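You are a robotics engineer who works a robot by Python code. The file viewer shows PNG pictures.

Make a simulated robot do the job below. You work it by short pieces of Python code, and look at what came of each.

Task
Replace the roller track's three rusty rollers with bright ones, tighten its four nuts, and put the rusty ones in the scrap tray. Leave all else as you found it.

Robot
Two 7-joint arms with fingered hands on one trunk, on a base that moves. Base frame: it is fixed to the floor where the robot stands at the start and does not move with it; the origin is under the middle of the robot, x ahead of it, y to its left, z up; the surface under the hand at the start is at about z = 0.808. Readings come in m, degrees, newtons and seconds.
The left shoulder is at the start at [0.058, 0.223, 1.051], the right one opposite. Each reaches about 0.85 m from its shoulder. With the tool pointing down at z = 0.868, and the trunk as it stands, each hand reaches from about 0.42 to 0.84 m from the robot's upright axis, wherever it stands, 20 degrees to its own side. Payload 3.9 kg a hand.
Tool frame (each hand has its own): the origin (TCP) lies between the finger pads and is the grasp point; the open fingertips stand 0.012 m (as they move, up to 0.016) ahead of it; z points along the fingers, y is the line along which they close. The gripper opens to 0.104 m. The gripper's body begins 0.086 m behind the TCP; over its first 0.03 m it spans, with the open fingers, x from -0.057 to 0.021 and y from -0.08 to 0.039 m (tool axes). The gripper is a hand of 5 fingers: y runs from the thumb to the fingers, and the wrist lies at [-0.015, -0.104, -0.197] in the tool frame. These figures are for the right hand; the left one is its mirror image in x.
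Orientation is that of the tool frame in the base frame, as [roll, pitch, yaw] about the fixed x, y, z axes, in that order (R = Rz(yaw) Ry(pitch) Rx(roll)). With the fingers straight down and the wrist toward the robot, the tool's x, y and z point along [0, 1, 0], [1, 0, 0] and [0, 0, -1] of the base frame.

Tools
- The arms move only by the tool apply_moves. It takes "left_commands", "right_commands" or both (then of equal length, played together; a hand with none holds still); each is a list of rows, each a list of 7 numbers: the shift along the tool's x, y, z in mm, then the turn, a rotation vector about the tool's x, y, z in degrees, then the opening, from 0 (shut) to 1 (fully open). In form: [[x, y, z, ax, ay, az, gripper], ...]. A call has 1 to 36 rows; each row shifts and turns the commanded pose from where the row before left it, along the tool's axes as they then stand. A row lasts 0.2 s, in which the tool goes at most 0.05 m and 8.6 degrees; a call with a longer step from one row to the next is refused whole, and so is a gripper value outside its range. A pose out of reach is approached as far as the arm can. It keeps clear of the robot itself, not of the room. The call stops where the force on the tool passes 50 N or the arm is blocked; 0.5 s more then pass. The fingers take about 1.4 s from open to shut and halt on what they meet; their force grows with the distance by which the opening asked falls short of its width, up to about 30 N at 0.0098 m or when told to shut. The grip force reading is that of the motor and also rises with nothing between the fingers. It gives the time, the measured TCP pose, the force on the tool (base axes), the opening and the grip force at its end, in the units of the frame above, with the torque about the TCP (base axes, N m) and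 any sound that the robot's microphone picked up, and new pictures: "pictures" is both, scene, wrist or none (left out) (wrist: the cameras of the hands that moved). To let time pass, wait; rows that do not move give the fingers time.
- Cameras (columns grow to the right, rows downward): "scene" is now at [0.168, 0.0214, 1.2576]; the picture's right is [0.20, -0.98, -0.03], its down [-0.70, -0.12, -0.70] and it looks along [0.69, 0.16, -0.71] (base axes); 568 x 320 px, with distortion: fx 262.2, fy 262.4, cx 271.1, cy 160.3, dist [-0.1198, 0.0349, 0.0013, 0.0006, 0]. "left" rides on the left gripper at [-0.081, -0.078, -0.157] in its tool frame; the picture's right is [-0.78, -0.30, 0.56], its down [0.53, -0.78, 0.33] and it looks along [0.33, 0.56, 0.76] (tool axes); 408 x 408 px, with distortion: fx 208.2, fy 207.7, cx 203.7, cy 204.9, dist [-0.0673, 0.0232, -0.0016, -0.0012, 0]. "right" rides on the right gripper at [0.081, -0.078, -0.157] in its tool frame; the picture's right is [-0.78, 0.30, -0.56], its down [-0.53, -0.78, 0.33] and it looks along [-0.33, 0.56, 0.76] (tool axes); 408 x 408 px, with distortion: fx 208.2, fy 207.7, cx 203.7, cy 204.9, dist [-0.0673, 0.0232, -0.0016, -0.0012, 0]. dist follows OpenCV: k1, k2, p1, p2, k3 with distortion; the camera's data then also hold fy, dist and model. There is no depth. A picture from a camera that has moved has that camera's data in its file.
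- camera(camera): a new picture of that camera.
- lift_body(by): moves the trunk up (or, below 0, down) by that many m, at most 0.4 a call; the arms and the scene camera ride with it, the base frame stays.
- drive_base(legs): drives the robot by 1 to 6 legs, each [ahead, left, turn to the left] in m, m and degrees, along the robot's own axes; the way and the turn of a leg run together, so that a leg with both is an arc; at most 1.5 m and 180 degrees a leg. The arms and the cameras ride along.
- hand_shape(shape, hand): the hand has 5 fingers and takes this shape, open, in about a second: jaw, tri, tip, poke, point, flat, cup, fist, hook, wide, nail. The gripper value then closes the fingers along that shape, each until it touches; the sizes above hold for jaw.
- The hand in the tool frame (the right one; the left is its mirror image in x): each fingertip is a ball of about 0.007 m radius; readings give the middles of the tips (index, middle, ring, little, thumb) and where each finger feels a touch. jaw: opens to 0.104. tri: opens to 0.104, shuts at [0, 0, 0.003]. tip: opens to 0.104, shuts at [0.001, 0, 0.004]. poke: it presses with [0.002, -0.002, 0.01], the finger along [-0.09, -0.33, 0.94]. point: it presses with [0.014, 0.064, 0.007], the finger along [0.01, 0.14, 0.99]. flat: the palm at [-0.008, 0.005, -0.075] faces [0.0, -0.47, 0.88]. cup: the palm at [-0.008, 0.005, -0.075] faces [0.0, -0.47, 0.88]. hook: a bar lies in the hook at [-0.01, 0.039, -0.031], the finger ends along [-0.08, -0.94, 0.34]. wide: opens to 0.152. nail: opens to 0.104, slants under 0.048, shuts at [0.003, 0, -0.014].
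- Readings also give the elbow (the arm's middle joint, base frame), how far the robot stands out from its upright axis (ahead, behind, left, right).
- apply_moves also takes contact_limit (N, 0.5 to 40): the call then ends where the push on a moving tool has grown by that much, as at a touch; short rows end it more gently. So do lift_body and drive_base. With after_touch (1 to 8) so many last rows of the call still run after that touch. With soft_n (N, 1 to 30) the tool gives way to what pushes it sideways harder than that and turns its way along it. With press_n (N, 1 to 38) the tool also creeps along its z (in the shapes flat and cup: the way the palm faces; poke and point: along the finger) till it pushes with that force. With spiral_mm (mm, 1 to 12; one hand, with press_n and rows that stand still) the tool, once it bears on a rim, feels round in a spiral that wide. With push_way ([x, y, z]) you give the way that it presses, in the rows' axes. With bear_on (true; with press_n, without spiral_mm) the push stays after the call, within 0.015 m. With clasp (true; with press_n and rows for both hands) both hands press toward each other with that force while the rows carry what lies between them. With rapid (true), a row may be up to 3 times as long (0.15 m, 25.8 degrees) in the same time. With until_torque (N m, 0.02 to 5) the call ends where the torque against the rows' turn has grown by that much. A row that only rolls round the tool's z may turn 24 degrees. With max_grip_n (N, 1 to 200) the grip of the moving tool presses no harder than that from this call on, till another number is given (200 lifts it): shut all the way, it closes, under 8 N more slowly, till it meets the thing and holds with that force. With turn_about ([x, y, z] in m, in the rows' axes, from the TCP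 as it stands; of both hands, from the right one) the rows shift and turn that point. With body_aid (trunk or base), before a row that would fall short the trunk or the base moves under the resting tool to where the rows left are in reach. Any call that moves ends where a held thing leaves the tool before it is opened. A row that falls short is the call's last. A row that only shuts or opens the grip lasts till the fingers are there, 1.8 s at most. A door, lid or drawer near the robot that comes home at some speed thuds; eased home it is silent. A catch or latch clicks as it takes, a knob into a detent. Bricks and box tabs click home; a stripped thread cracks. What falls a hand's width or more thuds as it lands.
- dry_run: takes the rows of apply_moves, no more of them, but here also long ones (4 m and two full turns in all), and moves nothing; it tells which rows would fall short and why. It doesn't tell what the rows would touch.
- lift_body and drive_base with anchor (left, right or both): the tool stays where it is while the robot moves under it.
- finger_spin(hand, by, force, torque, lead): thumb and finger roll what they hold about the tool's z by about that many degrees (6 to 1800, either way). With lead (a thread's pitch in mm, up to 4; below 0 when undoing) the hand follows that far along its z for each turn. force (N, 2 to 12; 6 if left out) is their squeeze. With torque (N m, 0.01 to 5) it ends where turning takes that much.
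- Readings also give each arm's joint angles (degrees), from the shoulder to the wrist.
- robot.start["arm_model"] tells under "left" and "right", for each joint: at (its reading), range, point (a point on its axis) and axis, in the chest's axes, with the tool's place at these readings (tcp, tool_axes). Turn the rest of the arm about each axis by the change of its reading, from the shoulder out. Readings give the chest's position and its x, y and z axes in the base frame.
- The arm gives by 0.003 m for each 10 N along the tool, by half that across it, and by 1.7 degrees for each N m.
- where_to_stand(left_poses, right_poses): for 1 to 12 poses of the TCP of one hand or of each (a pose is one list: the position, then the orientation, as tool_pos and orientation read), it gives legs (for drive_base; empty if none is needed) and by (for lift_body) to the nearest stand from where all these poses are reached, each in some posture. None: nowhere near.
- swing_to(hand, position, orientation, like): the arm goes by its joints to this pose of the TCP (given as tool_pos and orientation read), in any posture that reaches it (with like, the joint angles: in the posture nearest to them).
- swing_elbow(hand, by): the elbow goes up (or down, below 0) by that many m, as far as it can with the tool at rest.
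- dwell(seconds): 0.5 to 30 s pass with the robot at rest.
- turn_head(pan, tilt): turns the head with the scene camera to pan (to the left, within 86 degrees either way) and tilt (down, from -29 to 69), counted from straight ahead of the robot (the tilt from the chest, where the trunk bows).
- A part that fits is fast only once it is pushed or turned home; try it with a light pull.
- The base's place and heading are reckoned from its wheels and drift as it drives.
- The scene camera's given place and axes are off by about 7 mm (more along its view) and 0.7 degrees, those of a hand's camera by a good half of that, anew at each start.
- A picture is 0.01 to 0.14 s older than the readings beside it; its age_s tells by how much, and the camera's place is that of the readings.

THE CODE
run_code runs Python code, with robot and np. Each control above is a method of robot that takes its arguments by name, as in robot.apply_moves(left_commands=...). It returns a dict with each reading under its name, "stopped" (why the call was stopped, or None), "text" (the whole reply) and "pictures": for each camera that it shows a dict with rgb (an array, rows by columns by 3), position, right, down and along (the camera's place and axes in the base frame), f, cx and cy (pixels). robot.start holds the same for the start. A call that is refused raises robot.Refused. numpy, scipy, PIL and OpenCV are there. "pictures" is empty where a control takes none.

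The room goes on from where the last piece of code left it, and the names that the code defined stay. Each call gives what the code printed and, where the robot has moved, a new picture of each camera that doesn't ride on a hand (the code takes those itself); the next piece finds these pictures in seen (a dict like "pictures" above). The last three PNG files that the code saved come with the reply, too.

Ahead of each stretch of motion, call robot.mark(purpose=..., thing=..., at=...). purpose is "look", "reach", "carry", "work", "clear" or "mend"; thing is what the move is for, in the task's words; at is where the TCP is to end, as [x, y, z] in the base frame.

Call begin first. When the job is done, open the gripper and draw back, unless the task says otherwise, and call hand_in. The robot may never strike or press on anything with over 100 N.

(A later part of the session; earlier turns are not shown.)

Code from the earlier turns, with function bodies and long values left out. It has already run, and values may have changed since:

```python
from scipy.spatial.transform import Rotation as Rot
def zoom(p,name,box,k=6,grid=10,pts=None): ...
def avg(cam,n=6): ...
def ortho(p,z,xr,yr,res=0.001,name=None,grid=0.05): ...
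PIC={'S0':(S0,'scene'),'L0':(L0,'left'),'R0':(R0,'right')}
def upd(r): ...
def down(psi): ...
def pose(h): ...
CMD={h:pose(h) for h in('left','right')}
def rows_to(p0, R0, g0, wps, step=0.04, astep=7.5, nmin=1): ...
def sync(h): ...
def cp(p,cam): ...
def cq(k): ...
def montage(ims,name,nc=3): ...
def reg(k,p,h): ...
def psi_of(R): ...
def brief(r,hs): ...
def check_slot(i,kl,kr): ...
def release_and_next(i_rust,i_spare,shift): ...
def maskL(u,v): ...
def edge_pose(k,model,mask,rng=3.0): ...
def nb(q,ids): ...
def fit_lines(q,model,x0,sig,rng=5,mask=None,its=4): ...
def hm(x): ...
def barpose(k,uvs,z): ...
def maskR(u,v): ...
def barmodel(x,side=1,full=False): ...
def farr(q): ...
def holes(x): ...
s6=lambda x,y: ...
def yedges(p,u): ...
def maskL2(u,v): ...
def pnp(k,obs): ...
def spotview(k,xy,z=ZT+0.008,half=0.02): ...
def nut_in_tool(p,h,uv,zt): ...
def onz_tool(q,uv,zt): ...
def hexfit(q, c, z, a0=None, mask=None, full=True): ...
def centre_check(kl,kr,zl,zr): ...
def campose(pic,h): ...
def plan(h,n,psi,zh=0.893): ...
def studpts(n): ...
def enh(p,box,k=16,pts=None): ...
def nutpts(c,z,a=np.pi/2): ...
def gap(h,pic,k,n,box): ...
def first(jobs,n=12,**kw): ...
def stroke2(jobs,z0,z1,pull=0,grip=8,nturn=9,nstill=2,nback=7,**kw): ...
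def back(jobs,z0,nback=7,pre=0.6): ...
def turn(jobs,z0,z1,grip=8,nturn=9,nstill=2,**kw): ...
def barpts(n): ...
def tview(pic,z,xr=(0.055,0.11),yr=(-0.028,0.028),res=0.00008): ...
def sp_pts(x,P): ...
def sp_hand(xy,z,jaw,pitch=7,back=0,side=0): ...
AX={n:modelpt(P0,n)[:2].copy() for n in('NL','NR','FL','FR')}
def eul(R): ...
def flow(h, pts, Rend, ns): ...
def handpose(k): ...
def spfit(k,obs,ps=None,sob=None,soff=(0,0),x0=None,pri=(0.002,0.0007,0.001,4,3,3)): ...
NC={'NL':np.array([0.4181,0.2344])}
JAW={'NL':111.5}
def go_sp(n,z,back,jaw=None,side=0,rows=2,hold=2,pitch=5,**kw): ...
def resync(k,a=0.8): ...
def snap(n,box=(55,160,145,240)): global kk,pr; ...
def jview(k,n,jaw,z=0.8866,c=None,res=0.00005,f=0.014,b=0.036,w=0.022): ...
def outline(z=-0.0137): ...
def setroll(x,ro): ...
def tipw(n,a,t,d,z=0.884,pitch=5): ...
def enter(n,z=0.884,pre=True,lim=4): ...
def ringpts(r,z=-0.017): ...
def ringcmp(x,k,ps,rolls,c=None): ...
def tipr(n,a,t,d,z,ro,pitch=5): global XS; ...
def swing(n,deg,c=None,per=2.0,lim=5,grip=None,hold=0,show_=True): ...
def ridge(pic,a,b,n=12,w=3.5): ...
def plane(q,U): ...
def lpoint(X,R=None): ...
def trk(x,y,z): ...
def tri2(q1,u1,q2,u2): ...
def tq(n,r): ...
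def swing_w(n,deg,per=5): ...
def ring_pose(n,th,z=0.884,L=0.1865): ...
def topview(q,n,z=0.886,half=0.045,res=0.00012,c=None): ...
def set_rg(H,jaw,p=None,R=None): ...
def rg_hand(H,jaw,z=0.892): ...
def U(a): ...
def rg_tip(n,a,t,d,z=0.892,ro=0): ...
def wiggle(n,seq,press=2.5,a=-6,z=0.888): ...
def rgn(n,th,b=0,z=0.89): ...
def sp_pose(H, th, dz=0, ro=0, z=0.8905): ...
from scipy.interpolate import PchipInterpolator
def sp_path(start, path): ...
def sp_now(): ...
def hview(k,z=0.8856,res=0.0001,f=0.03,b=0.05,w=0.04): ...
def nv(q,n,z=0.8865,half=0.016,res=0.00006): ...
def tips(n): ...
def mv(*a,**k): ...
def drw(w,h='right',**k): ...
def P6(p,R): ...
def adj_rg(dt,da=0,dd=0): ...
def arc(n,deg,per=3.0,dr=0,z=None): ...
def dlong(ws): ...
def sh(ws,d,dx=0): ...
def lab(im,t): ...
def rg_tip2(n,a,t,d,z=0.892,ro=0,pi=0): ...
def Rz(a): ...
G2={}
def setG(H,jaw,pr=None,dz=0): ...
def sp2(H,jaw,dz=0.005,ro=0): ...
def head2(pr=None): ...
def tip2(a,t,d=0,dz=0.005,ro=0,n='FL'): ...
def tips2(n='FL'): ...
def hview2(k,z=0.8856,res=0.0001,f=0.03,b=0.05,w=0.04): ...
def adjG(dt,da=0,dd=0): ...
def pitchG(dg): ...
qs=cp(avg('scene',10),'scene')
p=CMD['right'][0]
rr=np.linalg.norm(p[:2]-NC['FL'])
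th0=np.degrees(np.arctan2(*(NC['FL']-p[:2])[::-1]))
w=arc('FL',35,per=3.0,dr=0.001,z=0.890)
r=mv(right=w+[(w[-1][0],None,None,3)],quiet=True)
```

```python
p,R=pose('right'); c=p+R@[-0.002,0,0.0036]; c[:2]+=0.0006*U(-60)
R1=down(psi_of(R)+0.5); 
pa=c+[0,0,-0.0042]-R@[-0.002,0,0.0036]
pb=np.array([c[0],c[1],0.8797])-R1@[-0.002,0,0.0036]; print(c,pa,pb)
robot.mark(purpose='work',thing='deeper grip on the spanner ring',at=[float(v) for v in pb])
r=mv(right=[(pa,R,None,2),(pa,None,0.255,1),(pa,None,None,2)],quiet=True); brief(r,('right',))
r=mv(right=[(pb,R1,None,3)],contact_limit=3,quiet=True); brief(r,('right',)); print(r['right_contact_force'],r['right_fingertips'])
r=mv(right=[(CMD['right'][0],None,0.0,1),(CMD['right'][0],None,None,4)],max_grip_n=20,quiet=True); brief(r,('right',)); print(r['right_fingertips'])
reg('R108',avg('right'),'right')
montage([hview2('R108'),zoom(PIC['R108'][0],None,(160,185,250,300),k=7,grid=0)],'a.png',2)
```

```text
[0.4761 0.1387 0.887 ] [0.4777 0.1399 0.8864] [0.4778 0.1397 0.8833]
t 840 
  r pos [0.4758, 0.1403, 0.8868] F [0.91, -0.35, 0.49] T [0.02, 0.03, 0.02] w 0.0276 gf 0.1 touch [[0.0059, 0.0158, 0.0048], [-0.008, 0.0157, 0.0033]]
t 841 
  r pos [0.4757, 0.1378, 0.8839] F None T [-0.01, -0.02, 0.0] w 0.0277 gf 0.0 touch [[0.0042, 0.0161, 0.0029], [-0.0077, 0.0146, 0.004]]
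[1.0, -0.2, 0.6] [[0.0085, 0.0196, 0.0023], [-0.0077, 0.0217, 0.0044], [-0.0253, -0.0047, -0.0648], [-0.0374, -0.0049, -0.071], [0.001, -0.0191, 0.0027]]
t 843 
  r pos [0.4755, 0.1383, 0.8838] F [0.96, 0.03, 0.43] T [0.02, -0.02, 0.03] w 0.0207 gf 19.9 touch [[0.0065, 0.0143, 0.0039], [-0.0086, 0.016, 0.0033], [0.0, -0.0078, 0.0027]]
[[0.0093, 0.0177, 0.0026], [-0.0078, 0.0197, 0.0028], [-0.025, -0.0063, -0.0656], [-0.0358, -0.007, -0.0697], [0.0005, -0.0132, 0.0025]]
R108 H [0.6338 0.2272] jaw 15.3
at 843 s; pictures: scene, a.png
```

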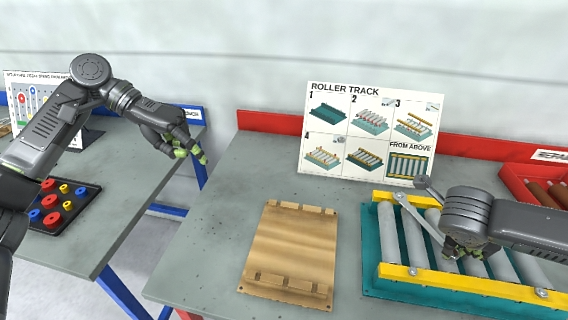

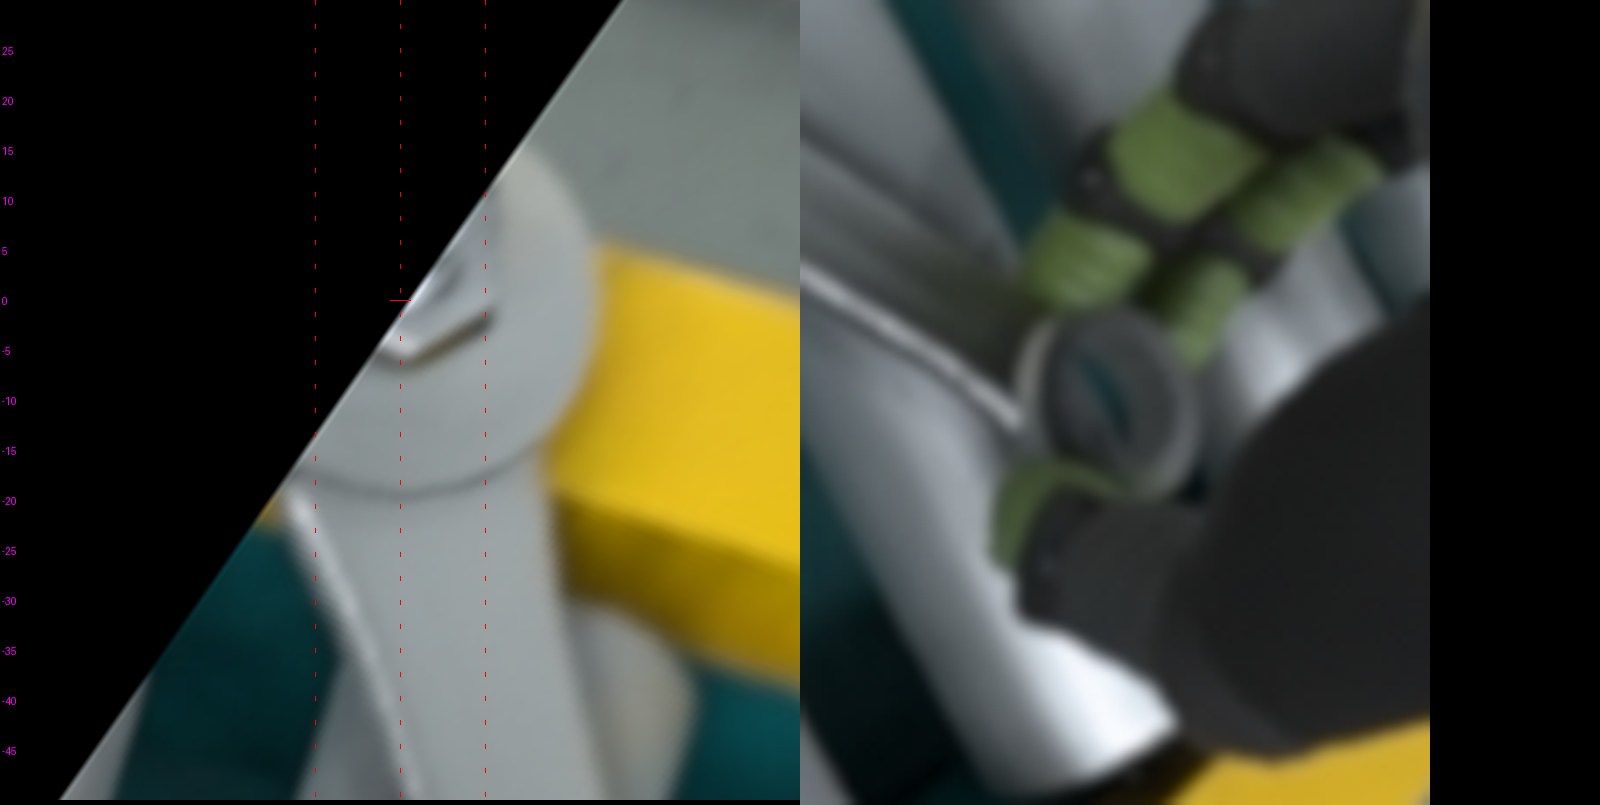

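```python
setG(NC['FL'],14.8); 
def arc2(j0,j1,per=3.0,dz=0.0052,push=0.0005):
    k=int(np.ceil(abs(j1-j0)/per)); return [(*sp2(NC['FL']+push*U(j),j,dz),None,1) for j in np.linspace(j0,j1,k+1)[1:]]
w=[(*sp2(NC['FL'],14.8,0.0052),None,2)]+arc2(14.8,-53); drw(w+arc2(-53,-70,2.5))
robot.mark(purpose='work',thing='tighten the far-left nut',at=[float(v) for v in w[-1][0]])
r=mv(right=w+[(w[-1][0],None,None,3)],quiet=True); brief(r,('right',)); print(tq('FL',r),r['right_joint angles'],r['right_fingertips'])
reg('R109',avg('right'),'right')
montage([hview2('R109'),zoom(PIC['R109'][0],None,(160,185,250,300),k=7,grid=0)],'a.png',2)
```

```text
32 rows: every row is in reach
t 848 
  r pos [0.4904, 0.3383, 0.8909] F [-4.83, -10.69, -1.42] T [0.0, 0.05, 0.16] w 0.0207 gf 19.9 touch [[0.0083, 0.0166, 0.0042], [-0.0082, 0.0184, 0.0036], [0.0003, -0.0044, 0.0018]]
(2.2783529999999996, -36.80174742120949, array([ -4.83, -10.69,  -1.42])) [107.8, -2.2, -134.6, 61.3, 125.2, -98.7, 172.7] [[0.0088, 0.0198, 0.0043], [-0.0079, 0.0233, 0.0036], [-0.0253, -0.0051, -0.066], [-0.0376, -0.0045, -0.0708], [-0.0005, -0.0108, 0.0027]]
R109 H [0.6349 0.2216] jaw -52.8
at 848 s; pictures: scene, a.png
```

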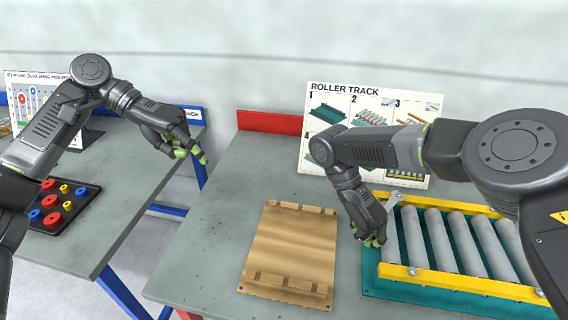

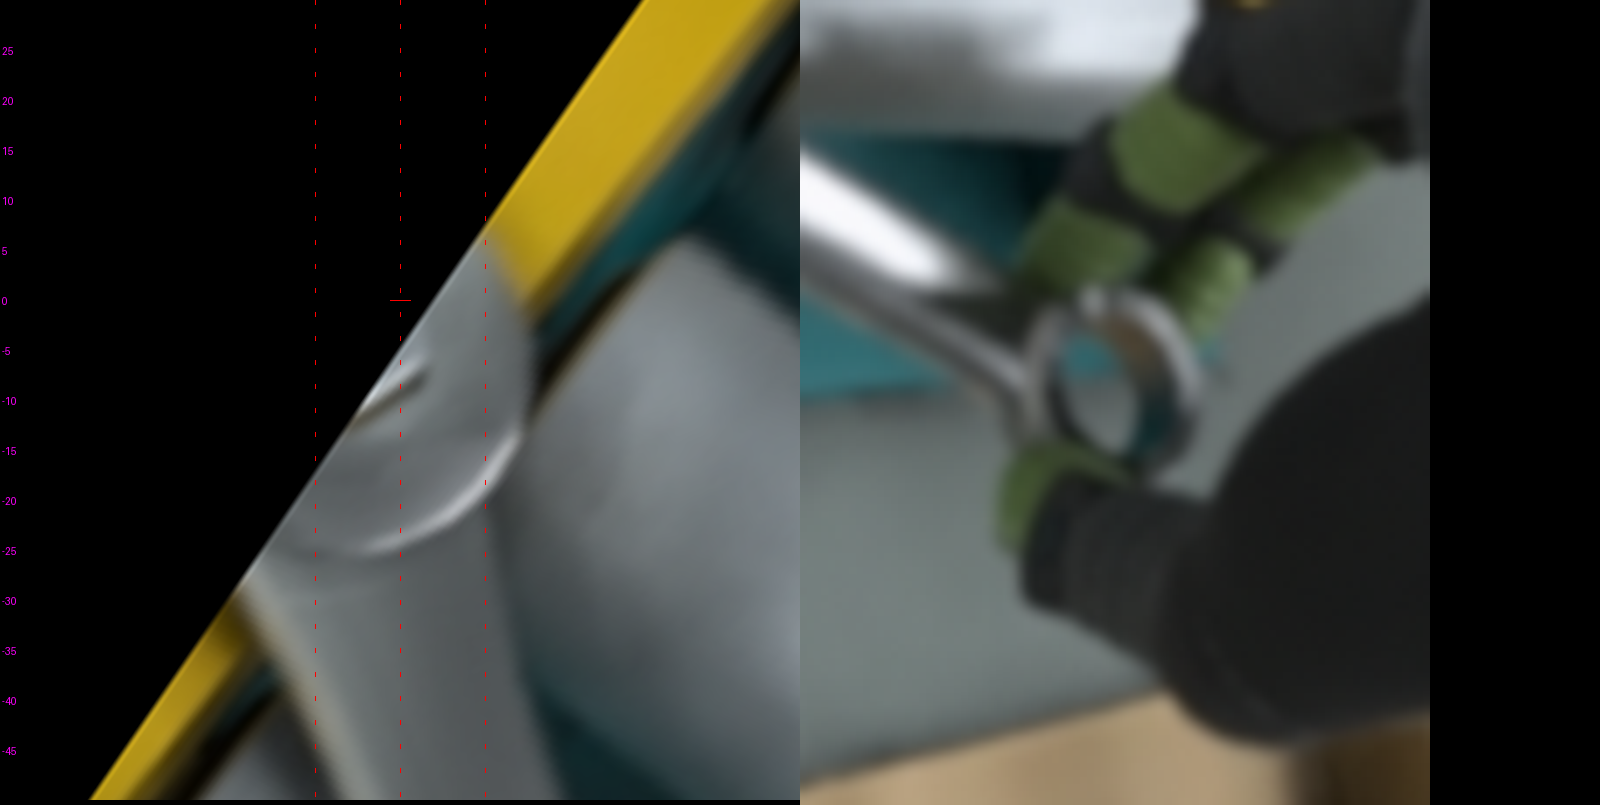

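```python
w=arc2(-53,-66,2.2,push=0.0)
robot.mark(purpose='work',thing='tighten the far-left nut',at=[float(v) for v in w[-1][0]])
r=mv(right=w+[(w[-1][0],None,None,3)],quiet=True); brief(r,('right',)); print(tq('FL',r),r['right_joint angles'],r['right_fingertips'])
reg('R110',avg('right'),'right'); PIC['S21']=(avg('scene',12),'scene')
montage([hview2('R110'),zoom(PIC['R110'][0],None,(160,185,250,300),k=7,grid=0)],'a.png',2)
```

```text
t 850 
  r pos [0.519, 0.3705, 0.8896] F [-8.45, -10.95, -2.01] T [-0.08, 0.05, 0.17] w 0.0207 gf 19.5 touch [[0.0073, 0.0177, 0.004], [-0.0083, 0.0195, 0.0042], [0.0001, -0.0049, 0.0017]]
(2.686874999999999, -50.11569892703789, array([ -8.45, -10.95,  -2.01])) [99.2, -11.7, -138.2, 33.4, 133.1, -108.2, 171.8] [[0.0086, 0.0209, 0.004], [-0.0079, 0.0233, 0.0036], [-0.0253, -0.0051, -0.066], [-0.0376, -0.0045, -0.0708], [-0.0005, -0.0108, 0.0027]]
R110 H [0.6335 0.2244] jaw -65.8
at 850 s; pictures: scene, a.png
```

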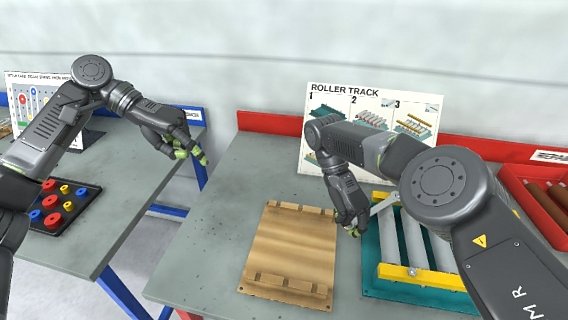

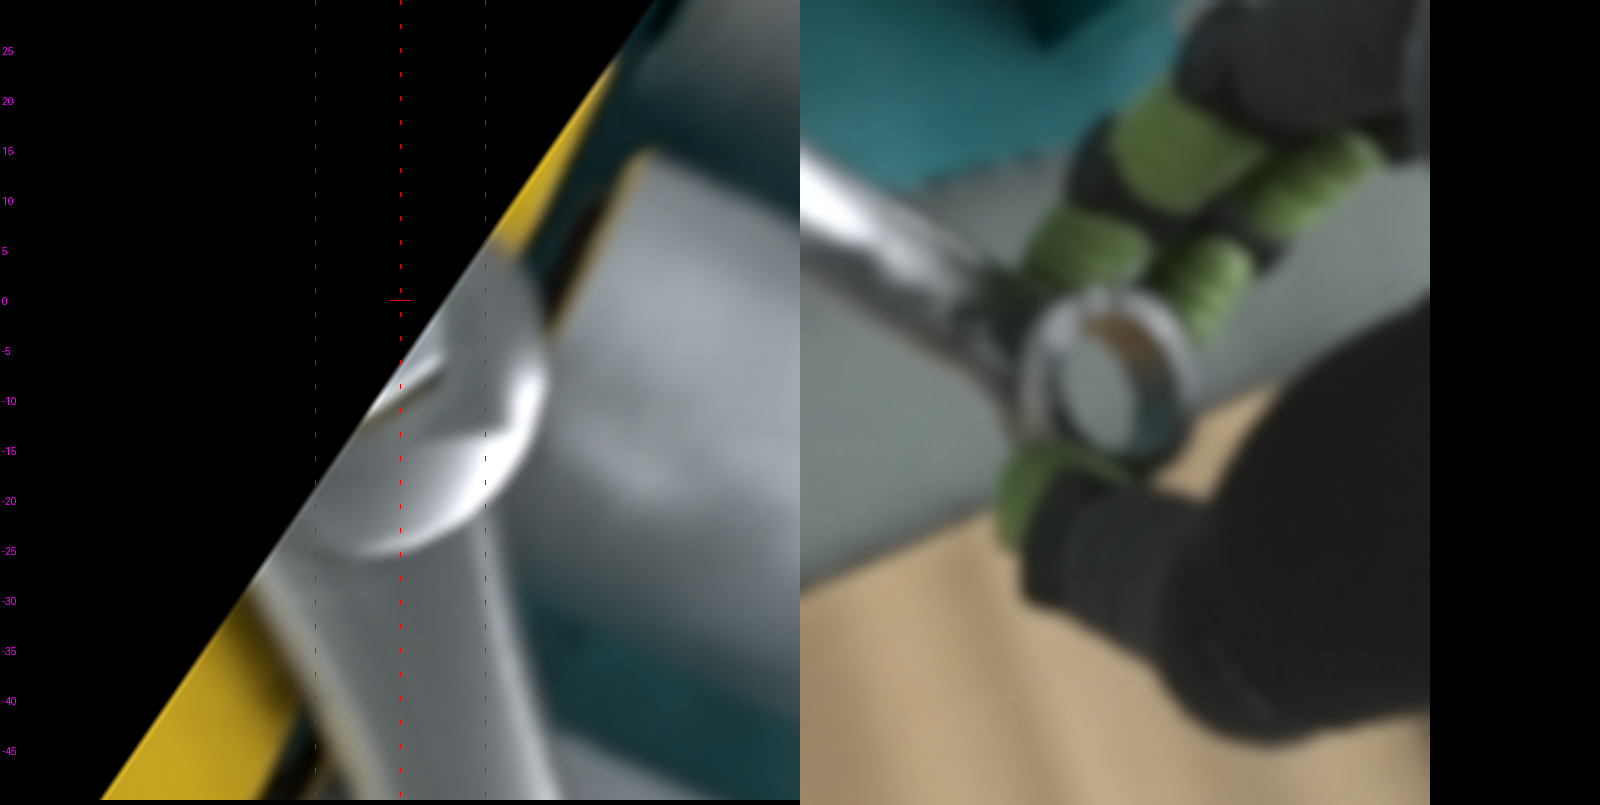

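```python
w=arc2(-66,-61,1.7,push=0.0)
p,R=w[-1][0],w[-1][1]; p2=p+np.array([*(-0.026*U(-61.5)),0])
drw(w+[(p2,None,None,5)])
robot.mark(purpose='clear',thing='spanner off the far-left nut',at=[float(v) for v in p2])
r=mv(right=w,quiet=True)
r=mv(right=[(p2,None,None,5)],contact_limit=6,quiet=True); brief(r,('right',)); print(r['right_joint angles'],head2())
reg('R111',avg('right'),'right'); qs=cp(avg('scene',10),'scene')
montage([hview2('R111'),ortho(qs,0.8856,(0.59,0.67),(0.21,0.29),0.0001,None,0.01)],'a.png',2)
```

```text
8 rows: every row is in reach
t 853 stopped in row 4 (right hand): the force on the tool changed by as much as was asked; the commanded pose now lies on the row's line, as far along as the tool got
  r pos [0.5083, 0.3689, 0.8902] F None T [0.02, 0.0, 0.13] w 0.0208 gf 20.0 touch [[0.0059, 0.0151, 0.0034], [-0.0076, 0.0154, 0.003], [0.0016, -0.0091, 0.0027]]
[105.3, -10.2, -141.6, 46.3, 135.8, -101.3, 171.9] (array([0.6359, 0.2339, 0.8851]), np.float64(-60.50246125186758))
R111 H [0.6359 0.2339] jaw -60.5
at 853 s; pictures: scene, a.png
```

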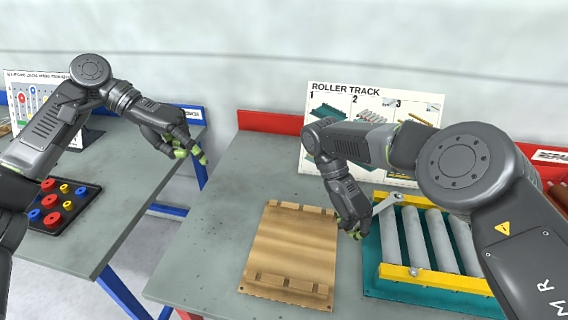

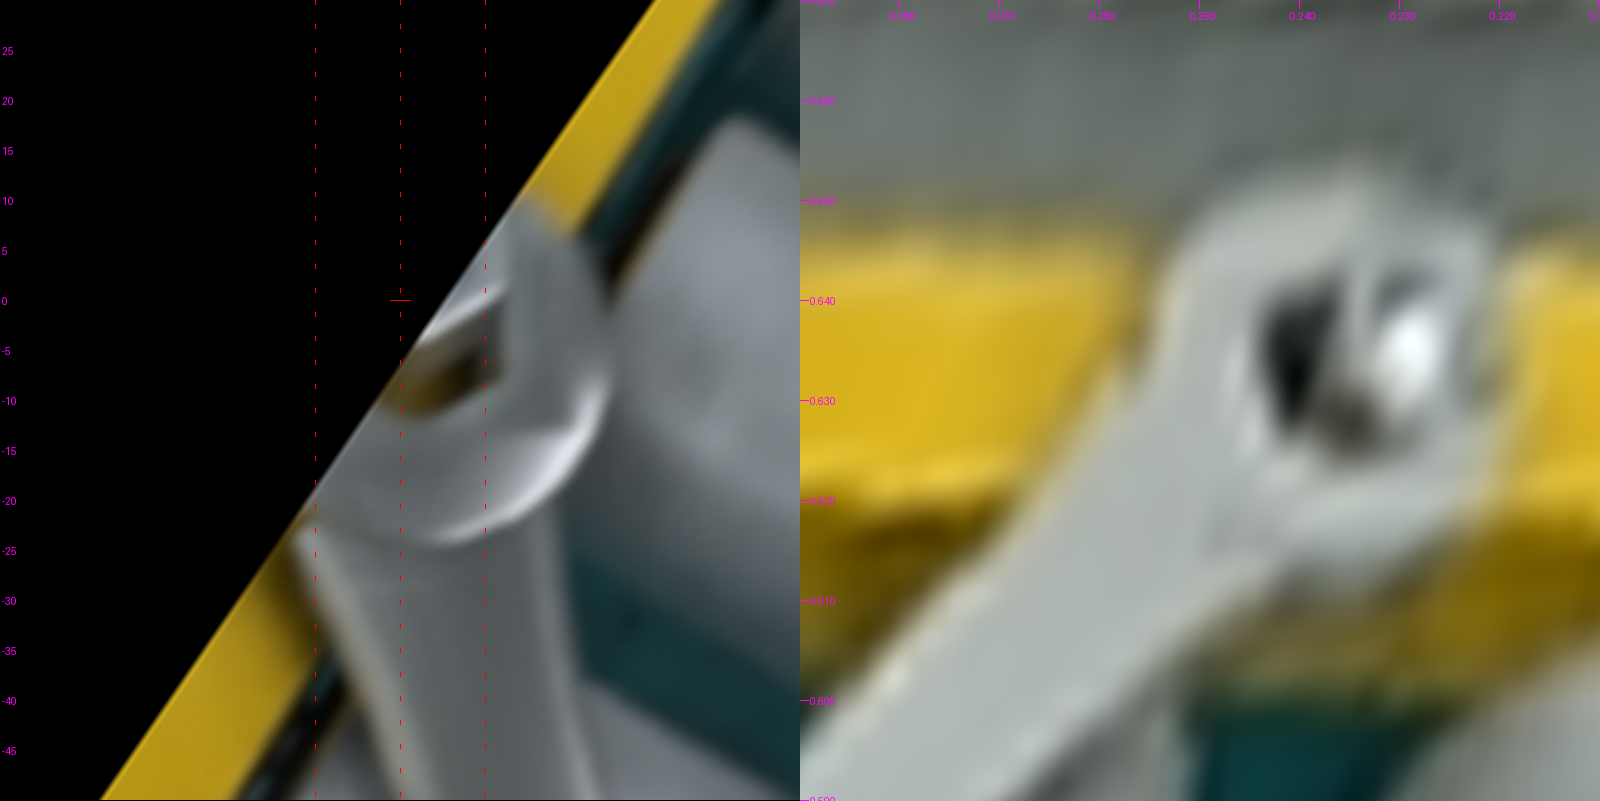

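```python
print(r['right_contact_force'],r['right_torque'],CMD['right'][0])
r=upd(robot.dwell(seconds=0.6)); brief(r,('right',)); print(tq('FL',r))
F=np.array(r['right_mean force']); print('along jaw',F[:2]@U(-61),'across',F[:2]@U(29))
```

```text
[2.0, -1.3, -0.5] [0.02, 0.0, 0.13] [0.5083 0.3689 0.8902]
t 853 
  r pos [0.5083, 0.3687, 0.8906] F [2.58, -2.4, -1.2] T [0.0, -0.02, 0.13] w 0.0208 gf 20.0 touch [[0.0064, 0.0151, 0.0032], [-0.0076, 0.0148, 0.0022], [-0.0005, -0.0088, 0.003]]
(0.07818399999999986, -47.32096095302023, array([ 2.58, -2.4 , -1.2 ]))
along jaw 3.3498961173700996 across 1.0929757558284323
at 853 s; pictures: scene
```

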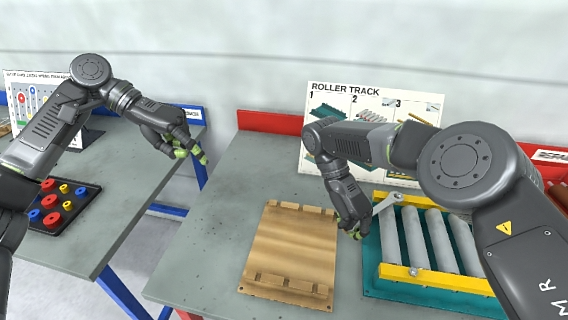

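```python
sync('right'); p,R=CMD['right']; c=np.array([*NC['FL'],0]); Q=Rz(0.6)
p1=c+Q@(p-c); R1=Rz(-0.7)@R
p2=p1+np.array([*(-0.018*U(-60.5)),-0.0005])
r=mv(right=[(p1+np.array([*(-0.001*U(-60.5)),0]),R1,None,2),(p2,None,None,5)],contact_limit=7,quiet=True); brief(r,('right',)); print(r['right_contact_force'],head2())
reg('R112',avg('right'),'right'); qs=cp(avg('scene',10),'scene')
montage([hview2('R112'),ortho(qs,0.8856,(0.59,0.67),(0.21,0.29),0.0001,None,0.01)],'a.png',2)
```

```text
t 855 
  r pos [0.4976, 0.3831, 0.8905] F None T [0.02, -0.04, -0.01] w 0.0199 gf 20.2 touch [[0.0063, 0.0139, 0.0027], [-0.0078, 0.0151, 0.0034], [0.0004, -0.0091, 0.003]]
[-0.5, 0.3, 0.3] (array([0.6226, 0.2457, 0.8841]), np.float64(-61.60482047735267))
R112 H [0.6226 0.2457] jaw -61.6
at 855 s; pictures: scene, a.png
```

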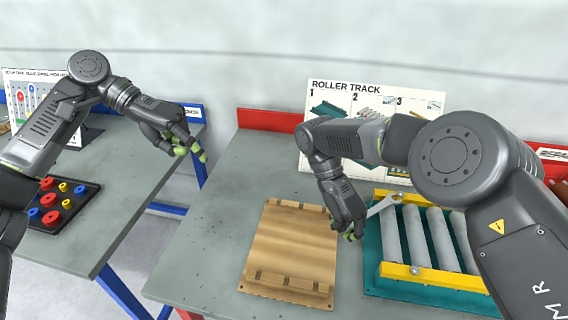

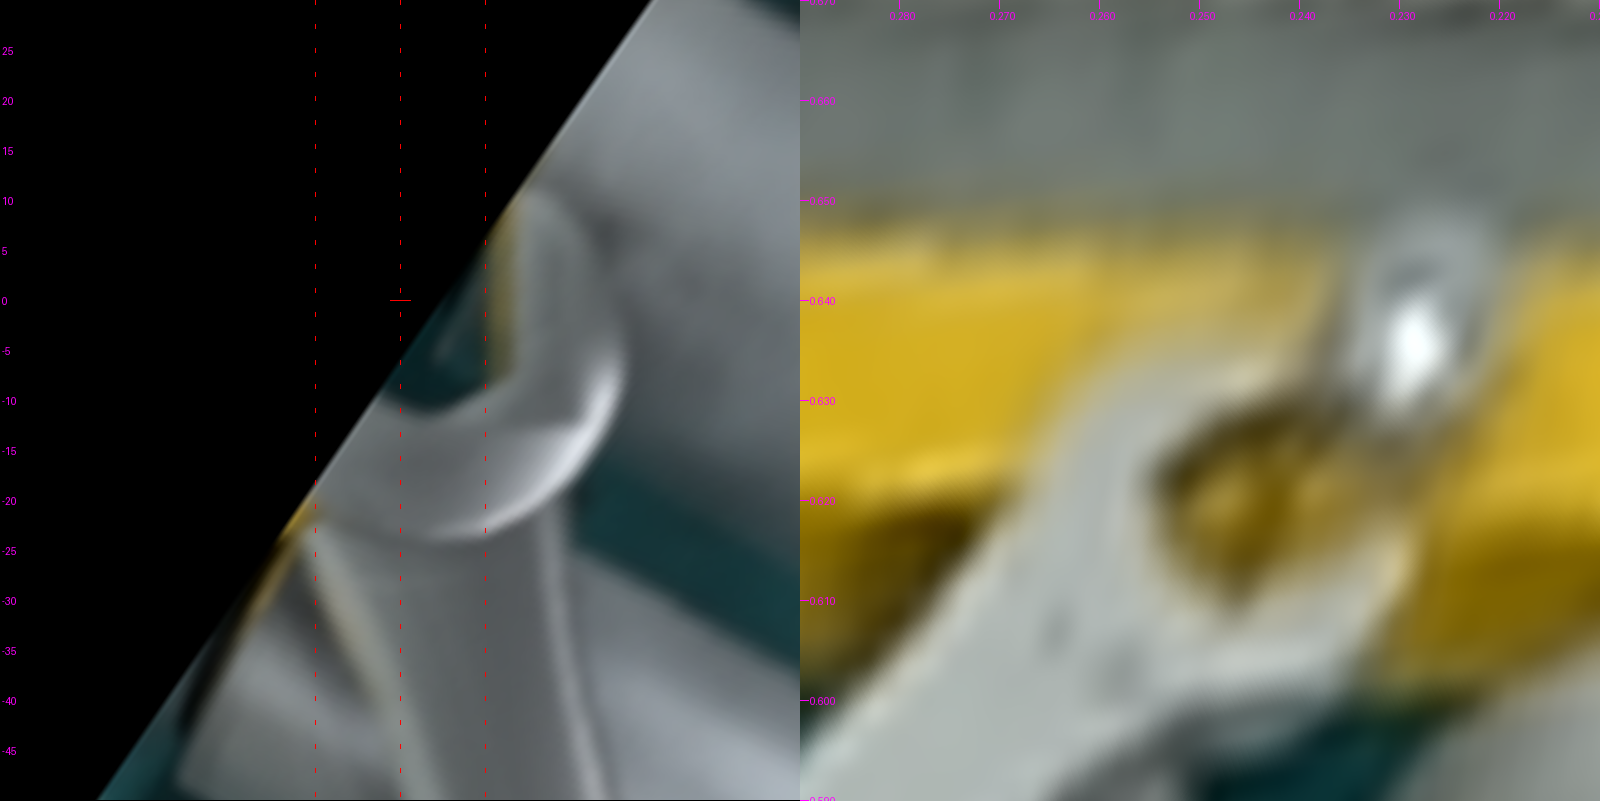

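```python
sync('right'); setG((0.6188,0.2465),-62,dz=0.0058)
def sp3(H,jaw,dz,ro,hz):
    p,R=sp2(H,jaw,dz,ro); return p+[0,0,hz-0.882],R
def path3(K):
    T=np.cumsum([k[-1] for k in K]); f=PchipInterpolator(T,np.array([[k[0][0],k[0][1],*k[1:5]] for k in K],float))
    return [(*sp3(f(t)[:2],*f(t)[2:]),None,1) for t in range(1,T[-1]+1)]
K=[((0.6188,0.2465),-62,0.0058,0,0.882,0),((0.597,0.254),-52,0.011,0,0.879,3),((0.588,0.257),-30,0.023,0,0.8785,4),((0.585,0.257),-6,0.027,0,0.8785,4),((0.583,0.257),12,0.022,0,0.8785,3),((0.58,0.255),32,0.011,0,0.8785,4)]
w=path3(K); drw(w)
robot.mark(purpose='carry',thing='spanner to the near-left nut',at=[float(v) for v in w[-1][0]])
r=mv(right=w+[(w[-1][0],None,None,2)],step=0.048,astep=8.5,quiet=True); brief(r,('right',)); print(head2())
reg('R113',avg('right'),'right'); q=cq('R113')
for a0 in (62,68,74):
    x,m=hexfit(q,AX['NL']+[-0.0015,-0.002],0.8865,np.radians(a0-30)); print('NL',x[:2].round(4),(np.degrees(x[2])+30))
montage([hview2('R113',z=0.882),nv(q,'NL')],'a.png',2)
ortho(q,0.875,(0.39,0.66),(0.10,0.32),0.0003,'b.png',0.02)
```

```text
18 rows: every row is in reach
t 860 
  r pos [0.4523, 0.1242, 0.8901] F [0.65, -0.15, -0.47] T [0.04, 0.0, -0.04] w 0.0199 gf 20.1 touch [[0.0067, 0.0143, 0.0028], [-0.0076, 0.0146, 0.003], [-0.0002, -0.0087, 0.0033]]
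(array([0.5804, 0.254 , 0.8774]), np.float64(31.777066959829284))
n 38 med 0.61
NL [0.418  0.2348] 72.47405976113998
n 40 med 0.74
NL [0.418  0.2347] 73.16341328289205
n 38 med 0.62
NL [0.4181 0.2348] 73.6749828522685
R113 H [0.5804 0.254 ] jaw 31.8
at 860 s; pictures: scene, a.png, b.png
```

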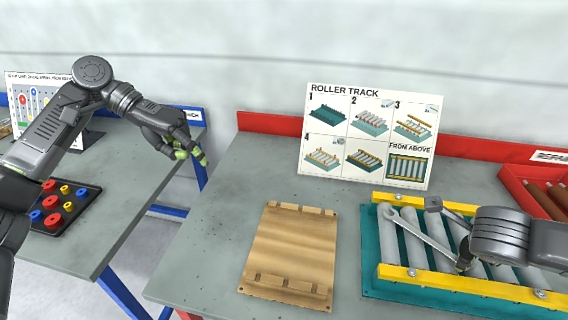

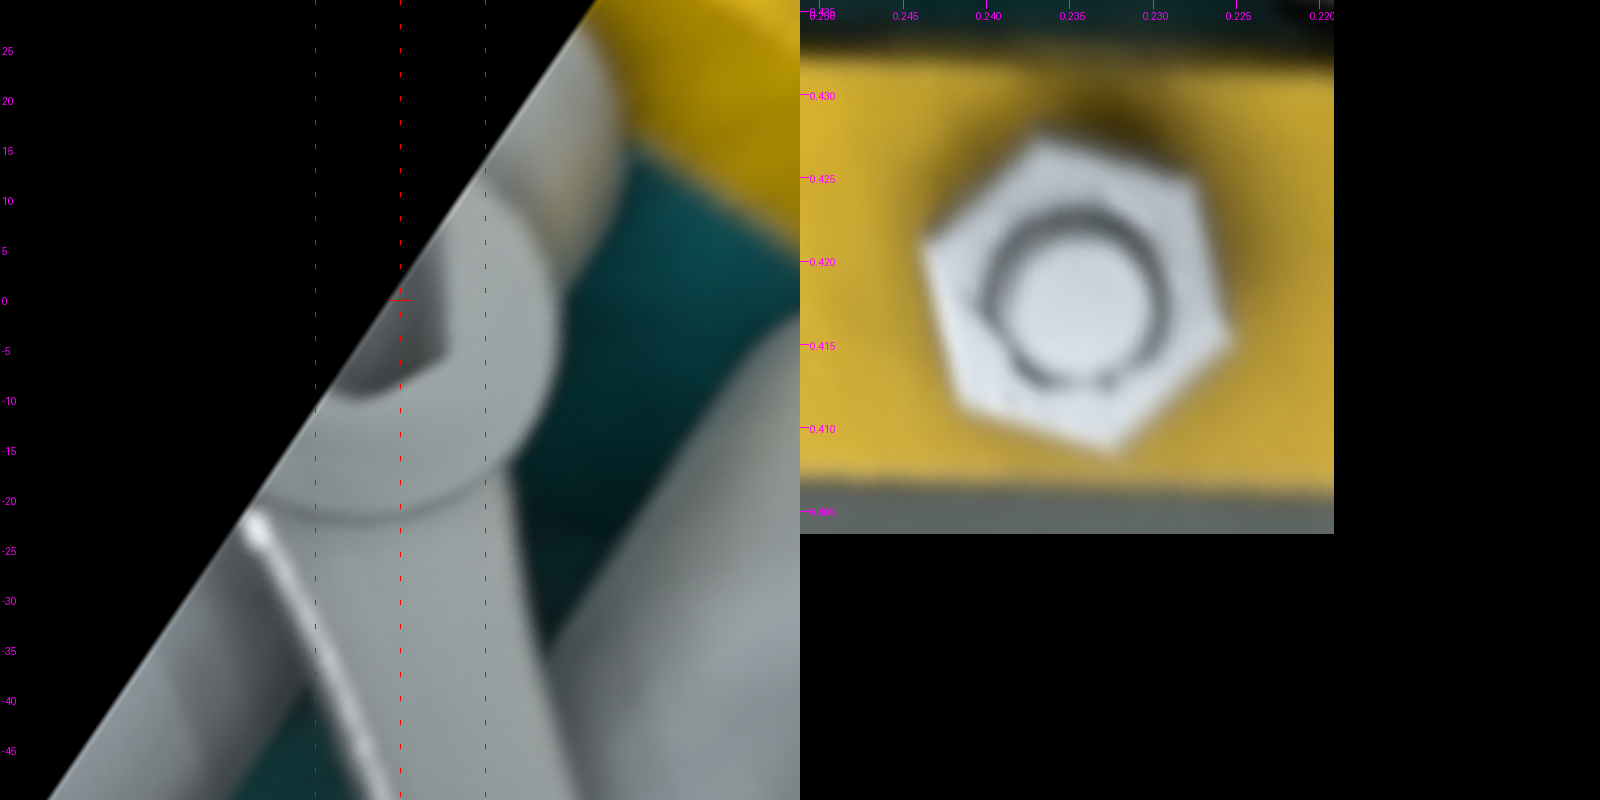

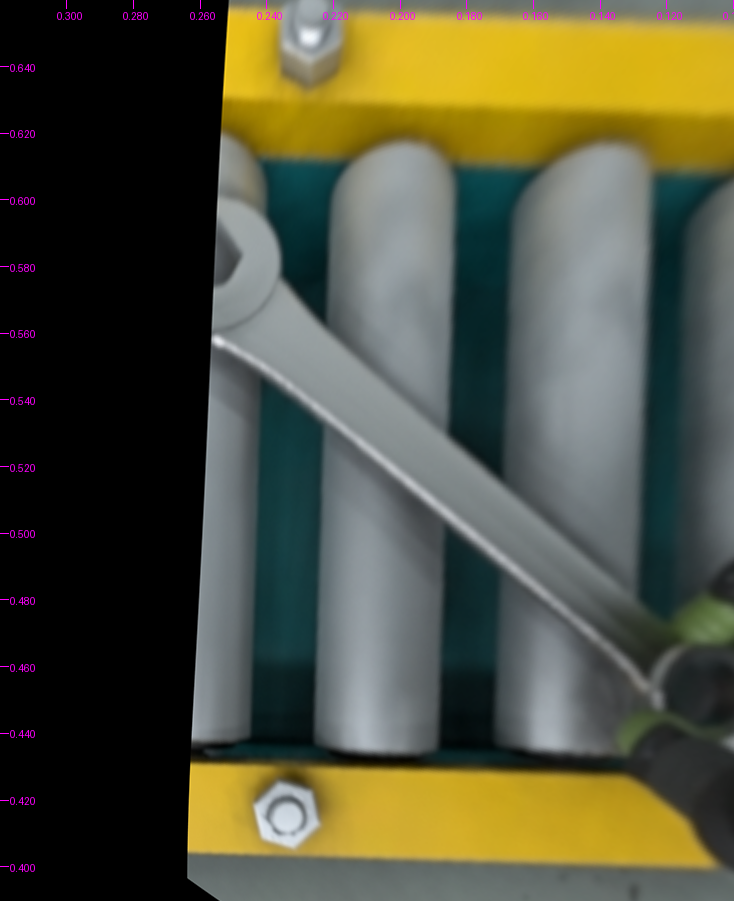

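```python
NC['NL']=np.array([0.418,0.2348]); JAW['NL']=133.3
H,jaw=head2(); H=H[:2]+0.004*U(jaw+90)-0.0008*U(jaw); jaw+=1.0
sync('right'); setG(H,jaw,dz=0.0115); G2['p']=G2['p']-(Rot.from_rotvec(np.arcsin(0.0115/0.186)*np.array([*U(jaw+105),0])).as_matrix()@Rz(jaw)).T@np.array([0,0,0.8785-0.882])
print(sp3(H,jaw,0.0115,0,0.8785)[0],pose('right')[0])
He=NC['NL']-0.0273*U(133.3)
K=[(H,jaw,0.0115,0,0.8785,0),((0.555,0.235),58,0.012,0,0.877,4),((0.515,0.207),82,0.0095,-6,0.8805,4),((0.465,0.2045),98,0.008,-12,0.8825,4),((0.4385,0.2045),102,0.008,-11,0.8825,3),((0.431,0.205),108,0.007,0,0.882,3),((0.4335,0.211),124,0.007,2,0.882,3),(He,133.3,0.007,2.5,0.882,2)]
w=path3(K); drw(w+[(*tip2(13,0,0,0.007,0,'NL'),None,3)]); print([round(x[0][2],4) for x in w])
rows=rows_to(*CMD['right'],0,w,0.048,8.5)
if robot.dry_run(right_commands=rows)['text'].startswith('every row'):
    robot.mark(purpose='carry',thing='spanner to the near-left nut',at=[float(v) for v in w[-1][0]])
    r=mv(right=w+[(w[-1][0],None,None,2)],step=0.048,astep=8.5,quiet=True); brief(r,('right',)); print(tips2('NL'),head2())
    reg('R114',avg('right'),'right'); qs=cp(avg('scene',10),'scene')
    montage([hview2('R114'),ortho(qs,0.8856,(0.39,0.47),(0.18,0.26),0.0001,None,0.01)],'a.png',2)
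```

```text
[0.4523 0.1242 0.8901] [0.4523 0.1242 0.8901]
26 rows: every row is in reach
[np.float64(0.8896), np.float64(0.8893), np.float64(0.8891), np.float64(0.8891), np.float64(0.8893), np.float64(0.8897), np.float64(0.8901), np.float64(0.8905), np.float64(0.8908), np.float64(0.8911), np.float64(0.8913), np.float64(0.8914), np.float64(0.8914), np.float64(0.8914), np.float64(0.8913), np.float64(0.8908), np.float64(0.8898), np.float64(0.8892), np.float64(0.8891), np.float64(0.8891), np.float64(0.8891), np.float64(0.889), np.float64(0.889)]
t 865 
  r pos [0.5897, 0.1168, 0.8896] F [-0.11, -0.04, -0.94] T [0.0, -0.04, -0.02] w 0.0201 gf 19.7 touch [[0.0068, 0.0132, 0.0024], [-0.0101, 0.0158, 0.0032], [-0.002, -0.008, 0.0027]]
[-12.9, -0.0, 0.0] (array([0.436 , 0.2158, 0.8829]), np.float64(133.34977840379997))
R114 H [0.436  0.2158] jaw 133.3
at 865 s; pictures: scene, a.png
```

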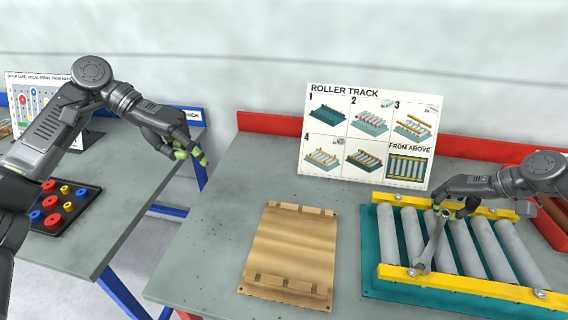

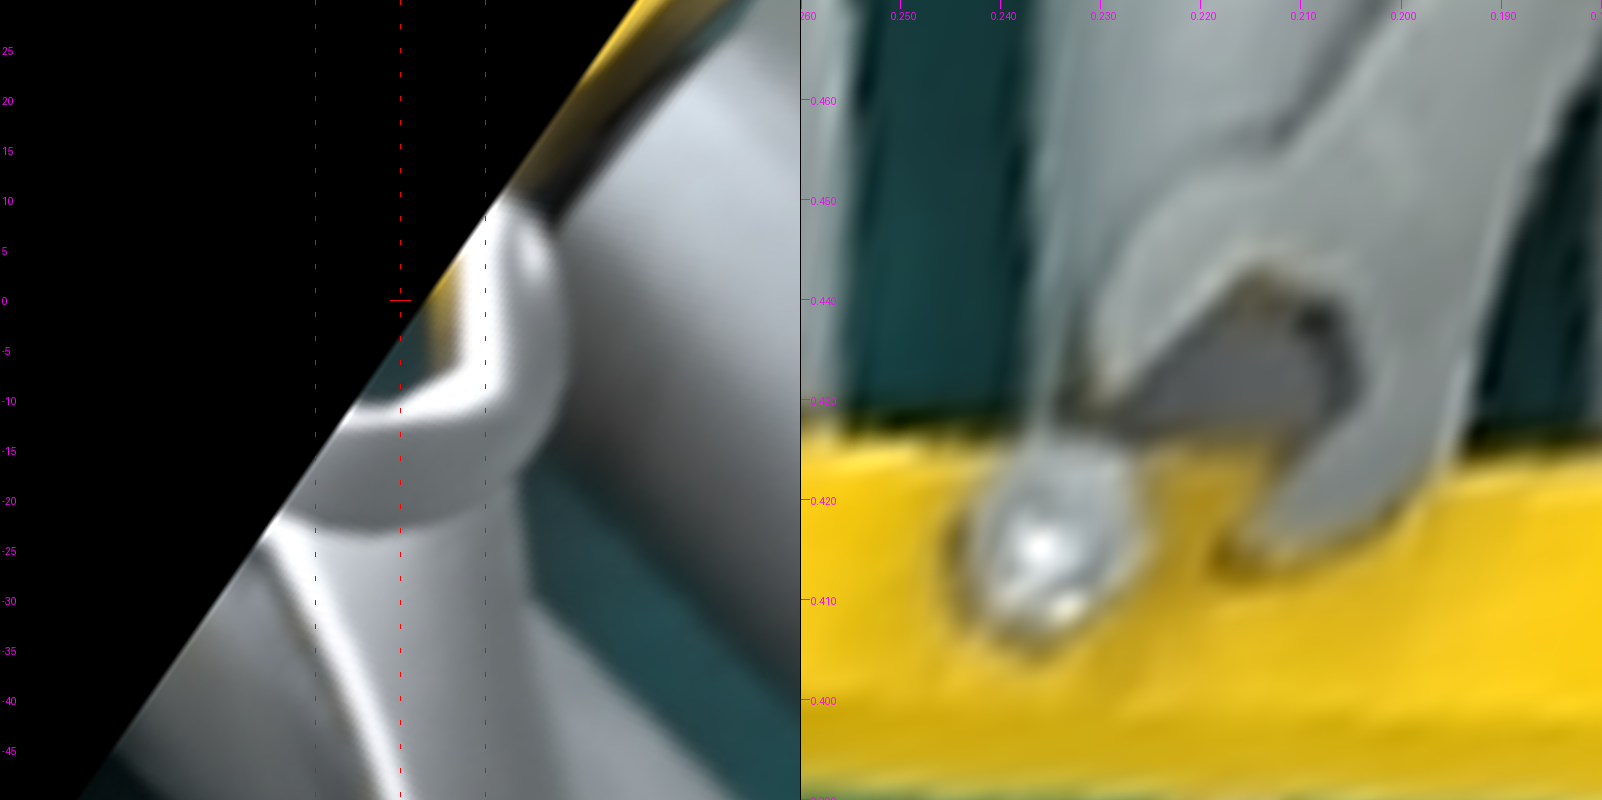

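```python
def adjG(dt,da=0,dd=0,n='NL'):
    H,jaw=head2(); p,R=pose('right'); S=R@G2['R'].T
    Hn=H+np.array([*(U(jaw+90)*dt/1000+U(jaw)*da/1000),0]); Sn=Rz(dd)@S
    G2['p']=Sn.T@(p-Hn); G2['R']=Sn.T@R; print(tips2(n))
adjG(3.0,-1.3,0.9)
robot.mark(purpose='work',thing='spanner onto the near-left nut',at=[float(v) for v in tip2(13,0,0,0.007,0,'NL')[0]])
w=[(*tip2(-11,-0.7,0,0.007,2.5,'NL'),None,3),(*tip2(-7,-0.7,0,0.007,2.5,'NL'),None,2)]
r=mv(right=w+[(w[-1][0],None,None,1)],quiet=True); brief(r,('right',)); print(tips2('NL'),r['right_contact_force'])
reg('R115',avg('right'),'right'); qs=cp(avg('scene',10),'scene')
montage([hview2('R115'),ortho(qs,0.8856,(0.39,0.47),(0.18,0.26),0.0001,None,0.01)],'a.png',2)
```

```text
[-14.2, 3.2, 0.9]
t 866 
  r pos [0.5864, 0.1224, 0.8892] F None T [-0.04, 0.0, -0.04] w 0.0196 gf 19.9 touch [[0.0084, 0.0132, 0.0032], [-0.0092, 0.0152, 0.0024], [-0.0016, -0.0094, 0.0025]]
[-7.4, 0.1, 0.4] [2.0, -1.7, -1.0]
R115 H [0.4322 0.2197] jaw 133.7
at 866 s; pictures: scene, a.png
```

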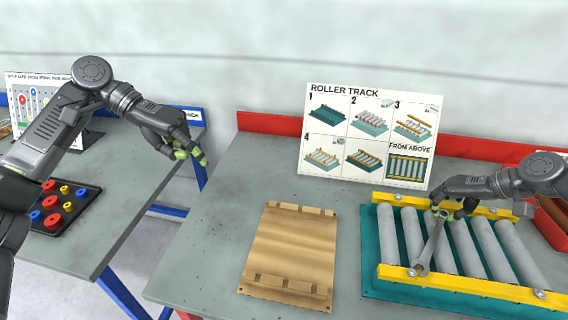

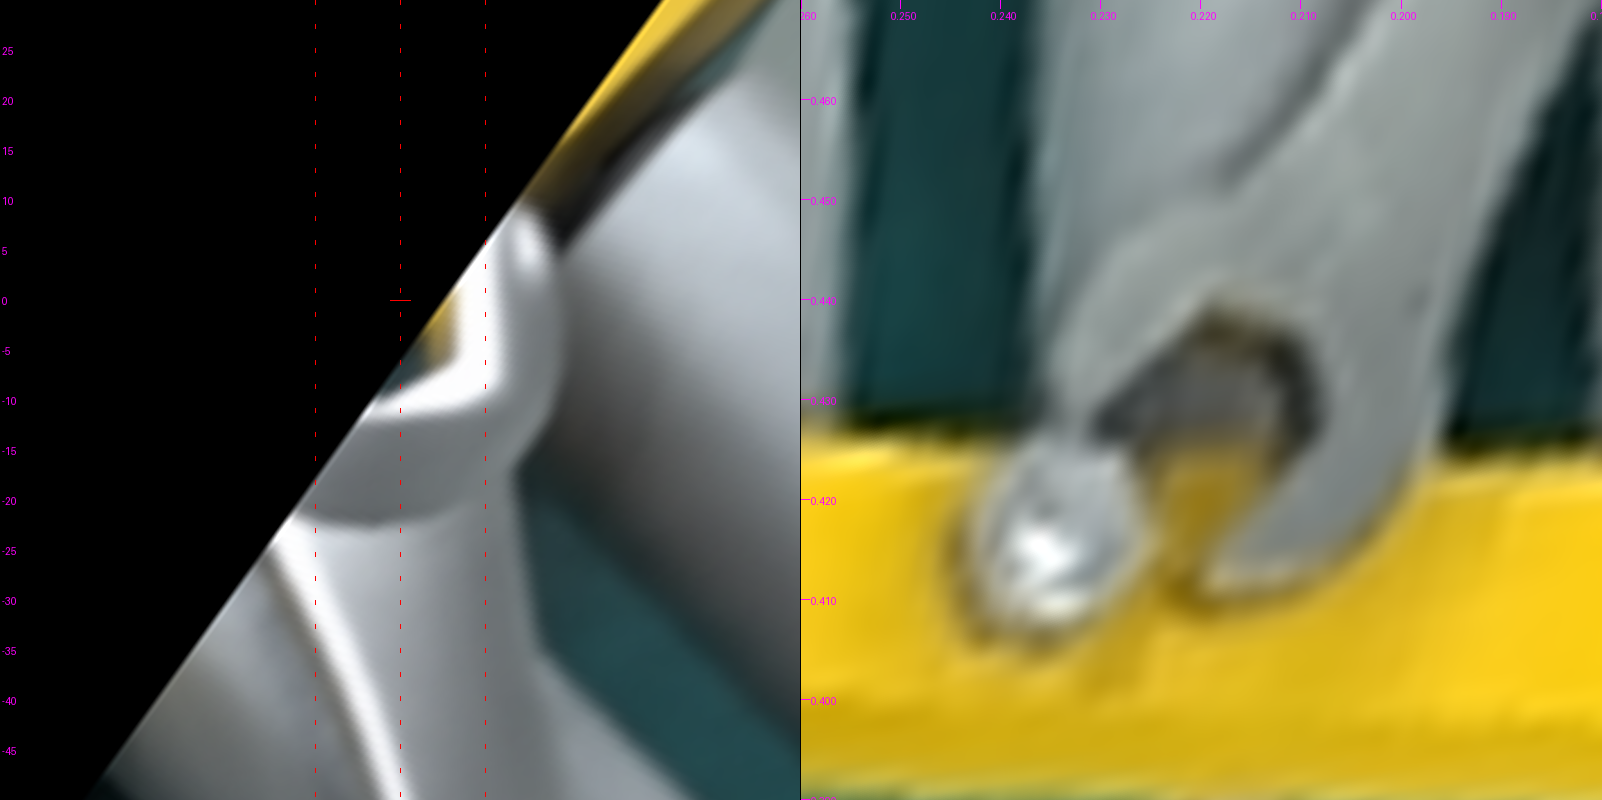

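```python
adjG(3.4,-0.8,1.0)
w=[(*tip2(-11,2,0,0.007,2.5,'NL'),None,2),(*tip2(-10.5,-1.0,0,0.007,2.5,'NL'),None,3),(*tip2(-8.5,-1.0,0,0.007,2.5,'NL'),None,2)]
r=mv(right=w+[(w[-1][0],None,None,2)],quiet=True); brief(r,('right',)); print(tips2('NL'),r['right_contact_force'])
reg('R116',avg('right'),'right'); qs=cp(avg('scene',10),'scene')
montage([hview2('R116'),ortho(qs,0.8856,(0.39,0.47),(0.18,0.26),0.0001,None,0.01)],'a.png',2)
```

```text
[-8.3, 3.7, 1.4]
t 868 
  r pos [0.5857, 0.1223, 0.89] F [0.31, -0.81, -0.44] T [-0.03, 0.02, 0.02] w 0.0193 gf 19.8 touch [[0.0087, 0.014, 0.002], [-0.0095, 0.0151, 0.0028], [-0.0002, -0.0091, 0.0032]]
[-7.1, 1.3, 0.6] [1.6, -0.7, -1.0]
R116 H [0.4311 0.2191] jaw 133.9
at 868 s; pictures: scene, a.png
```

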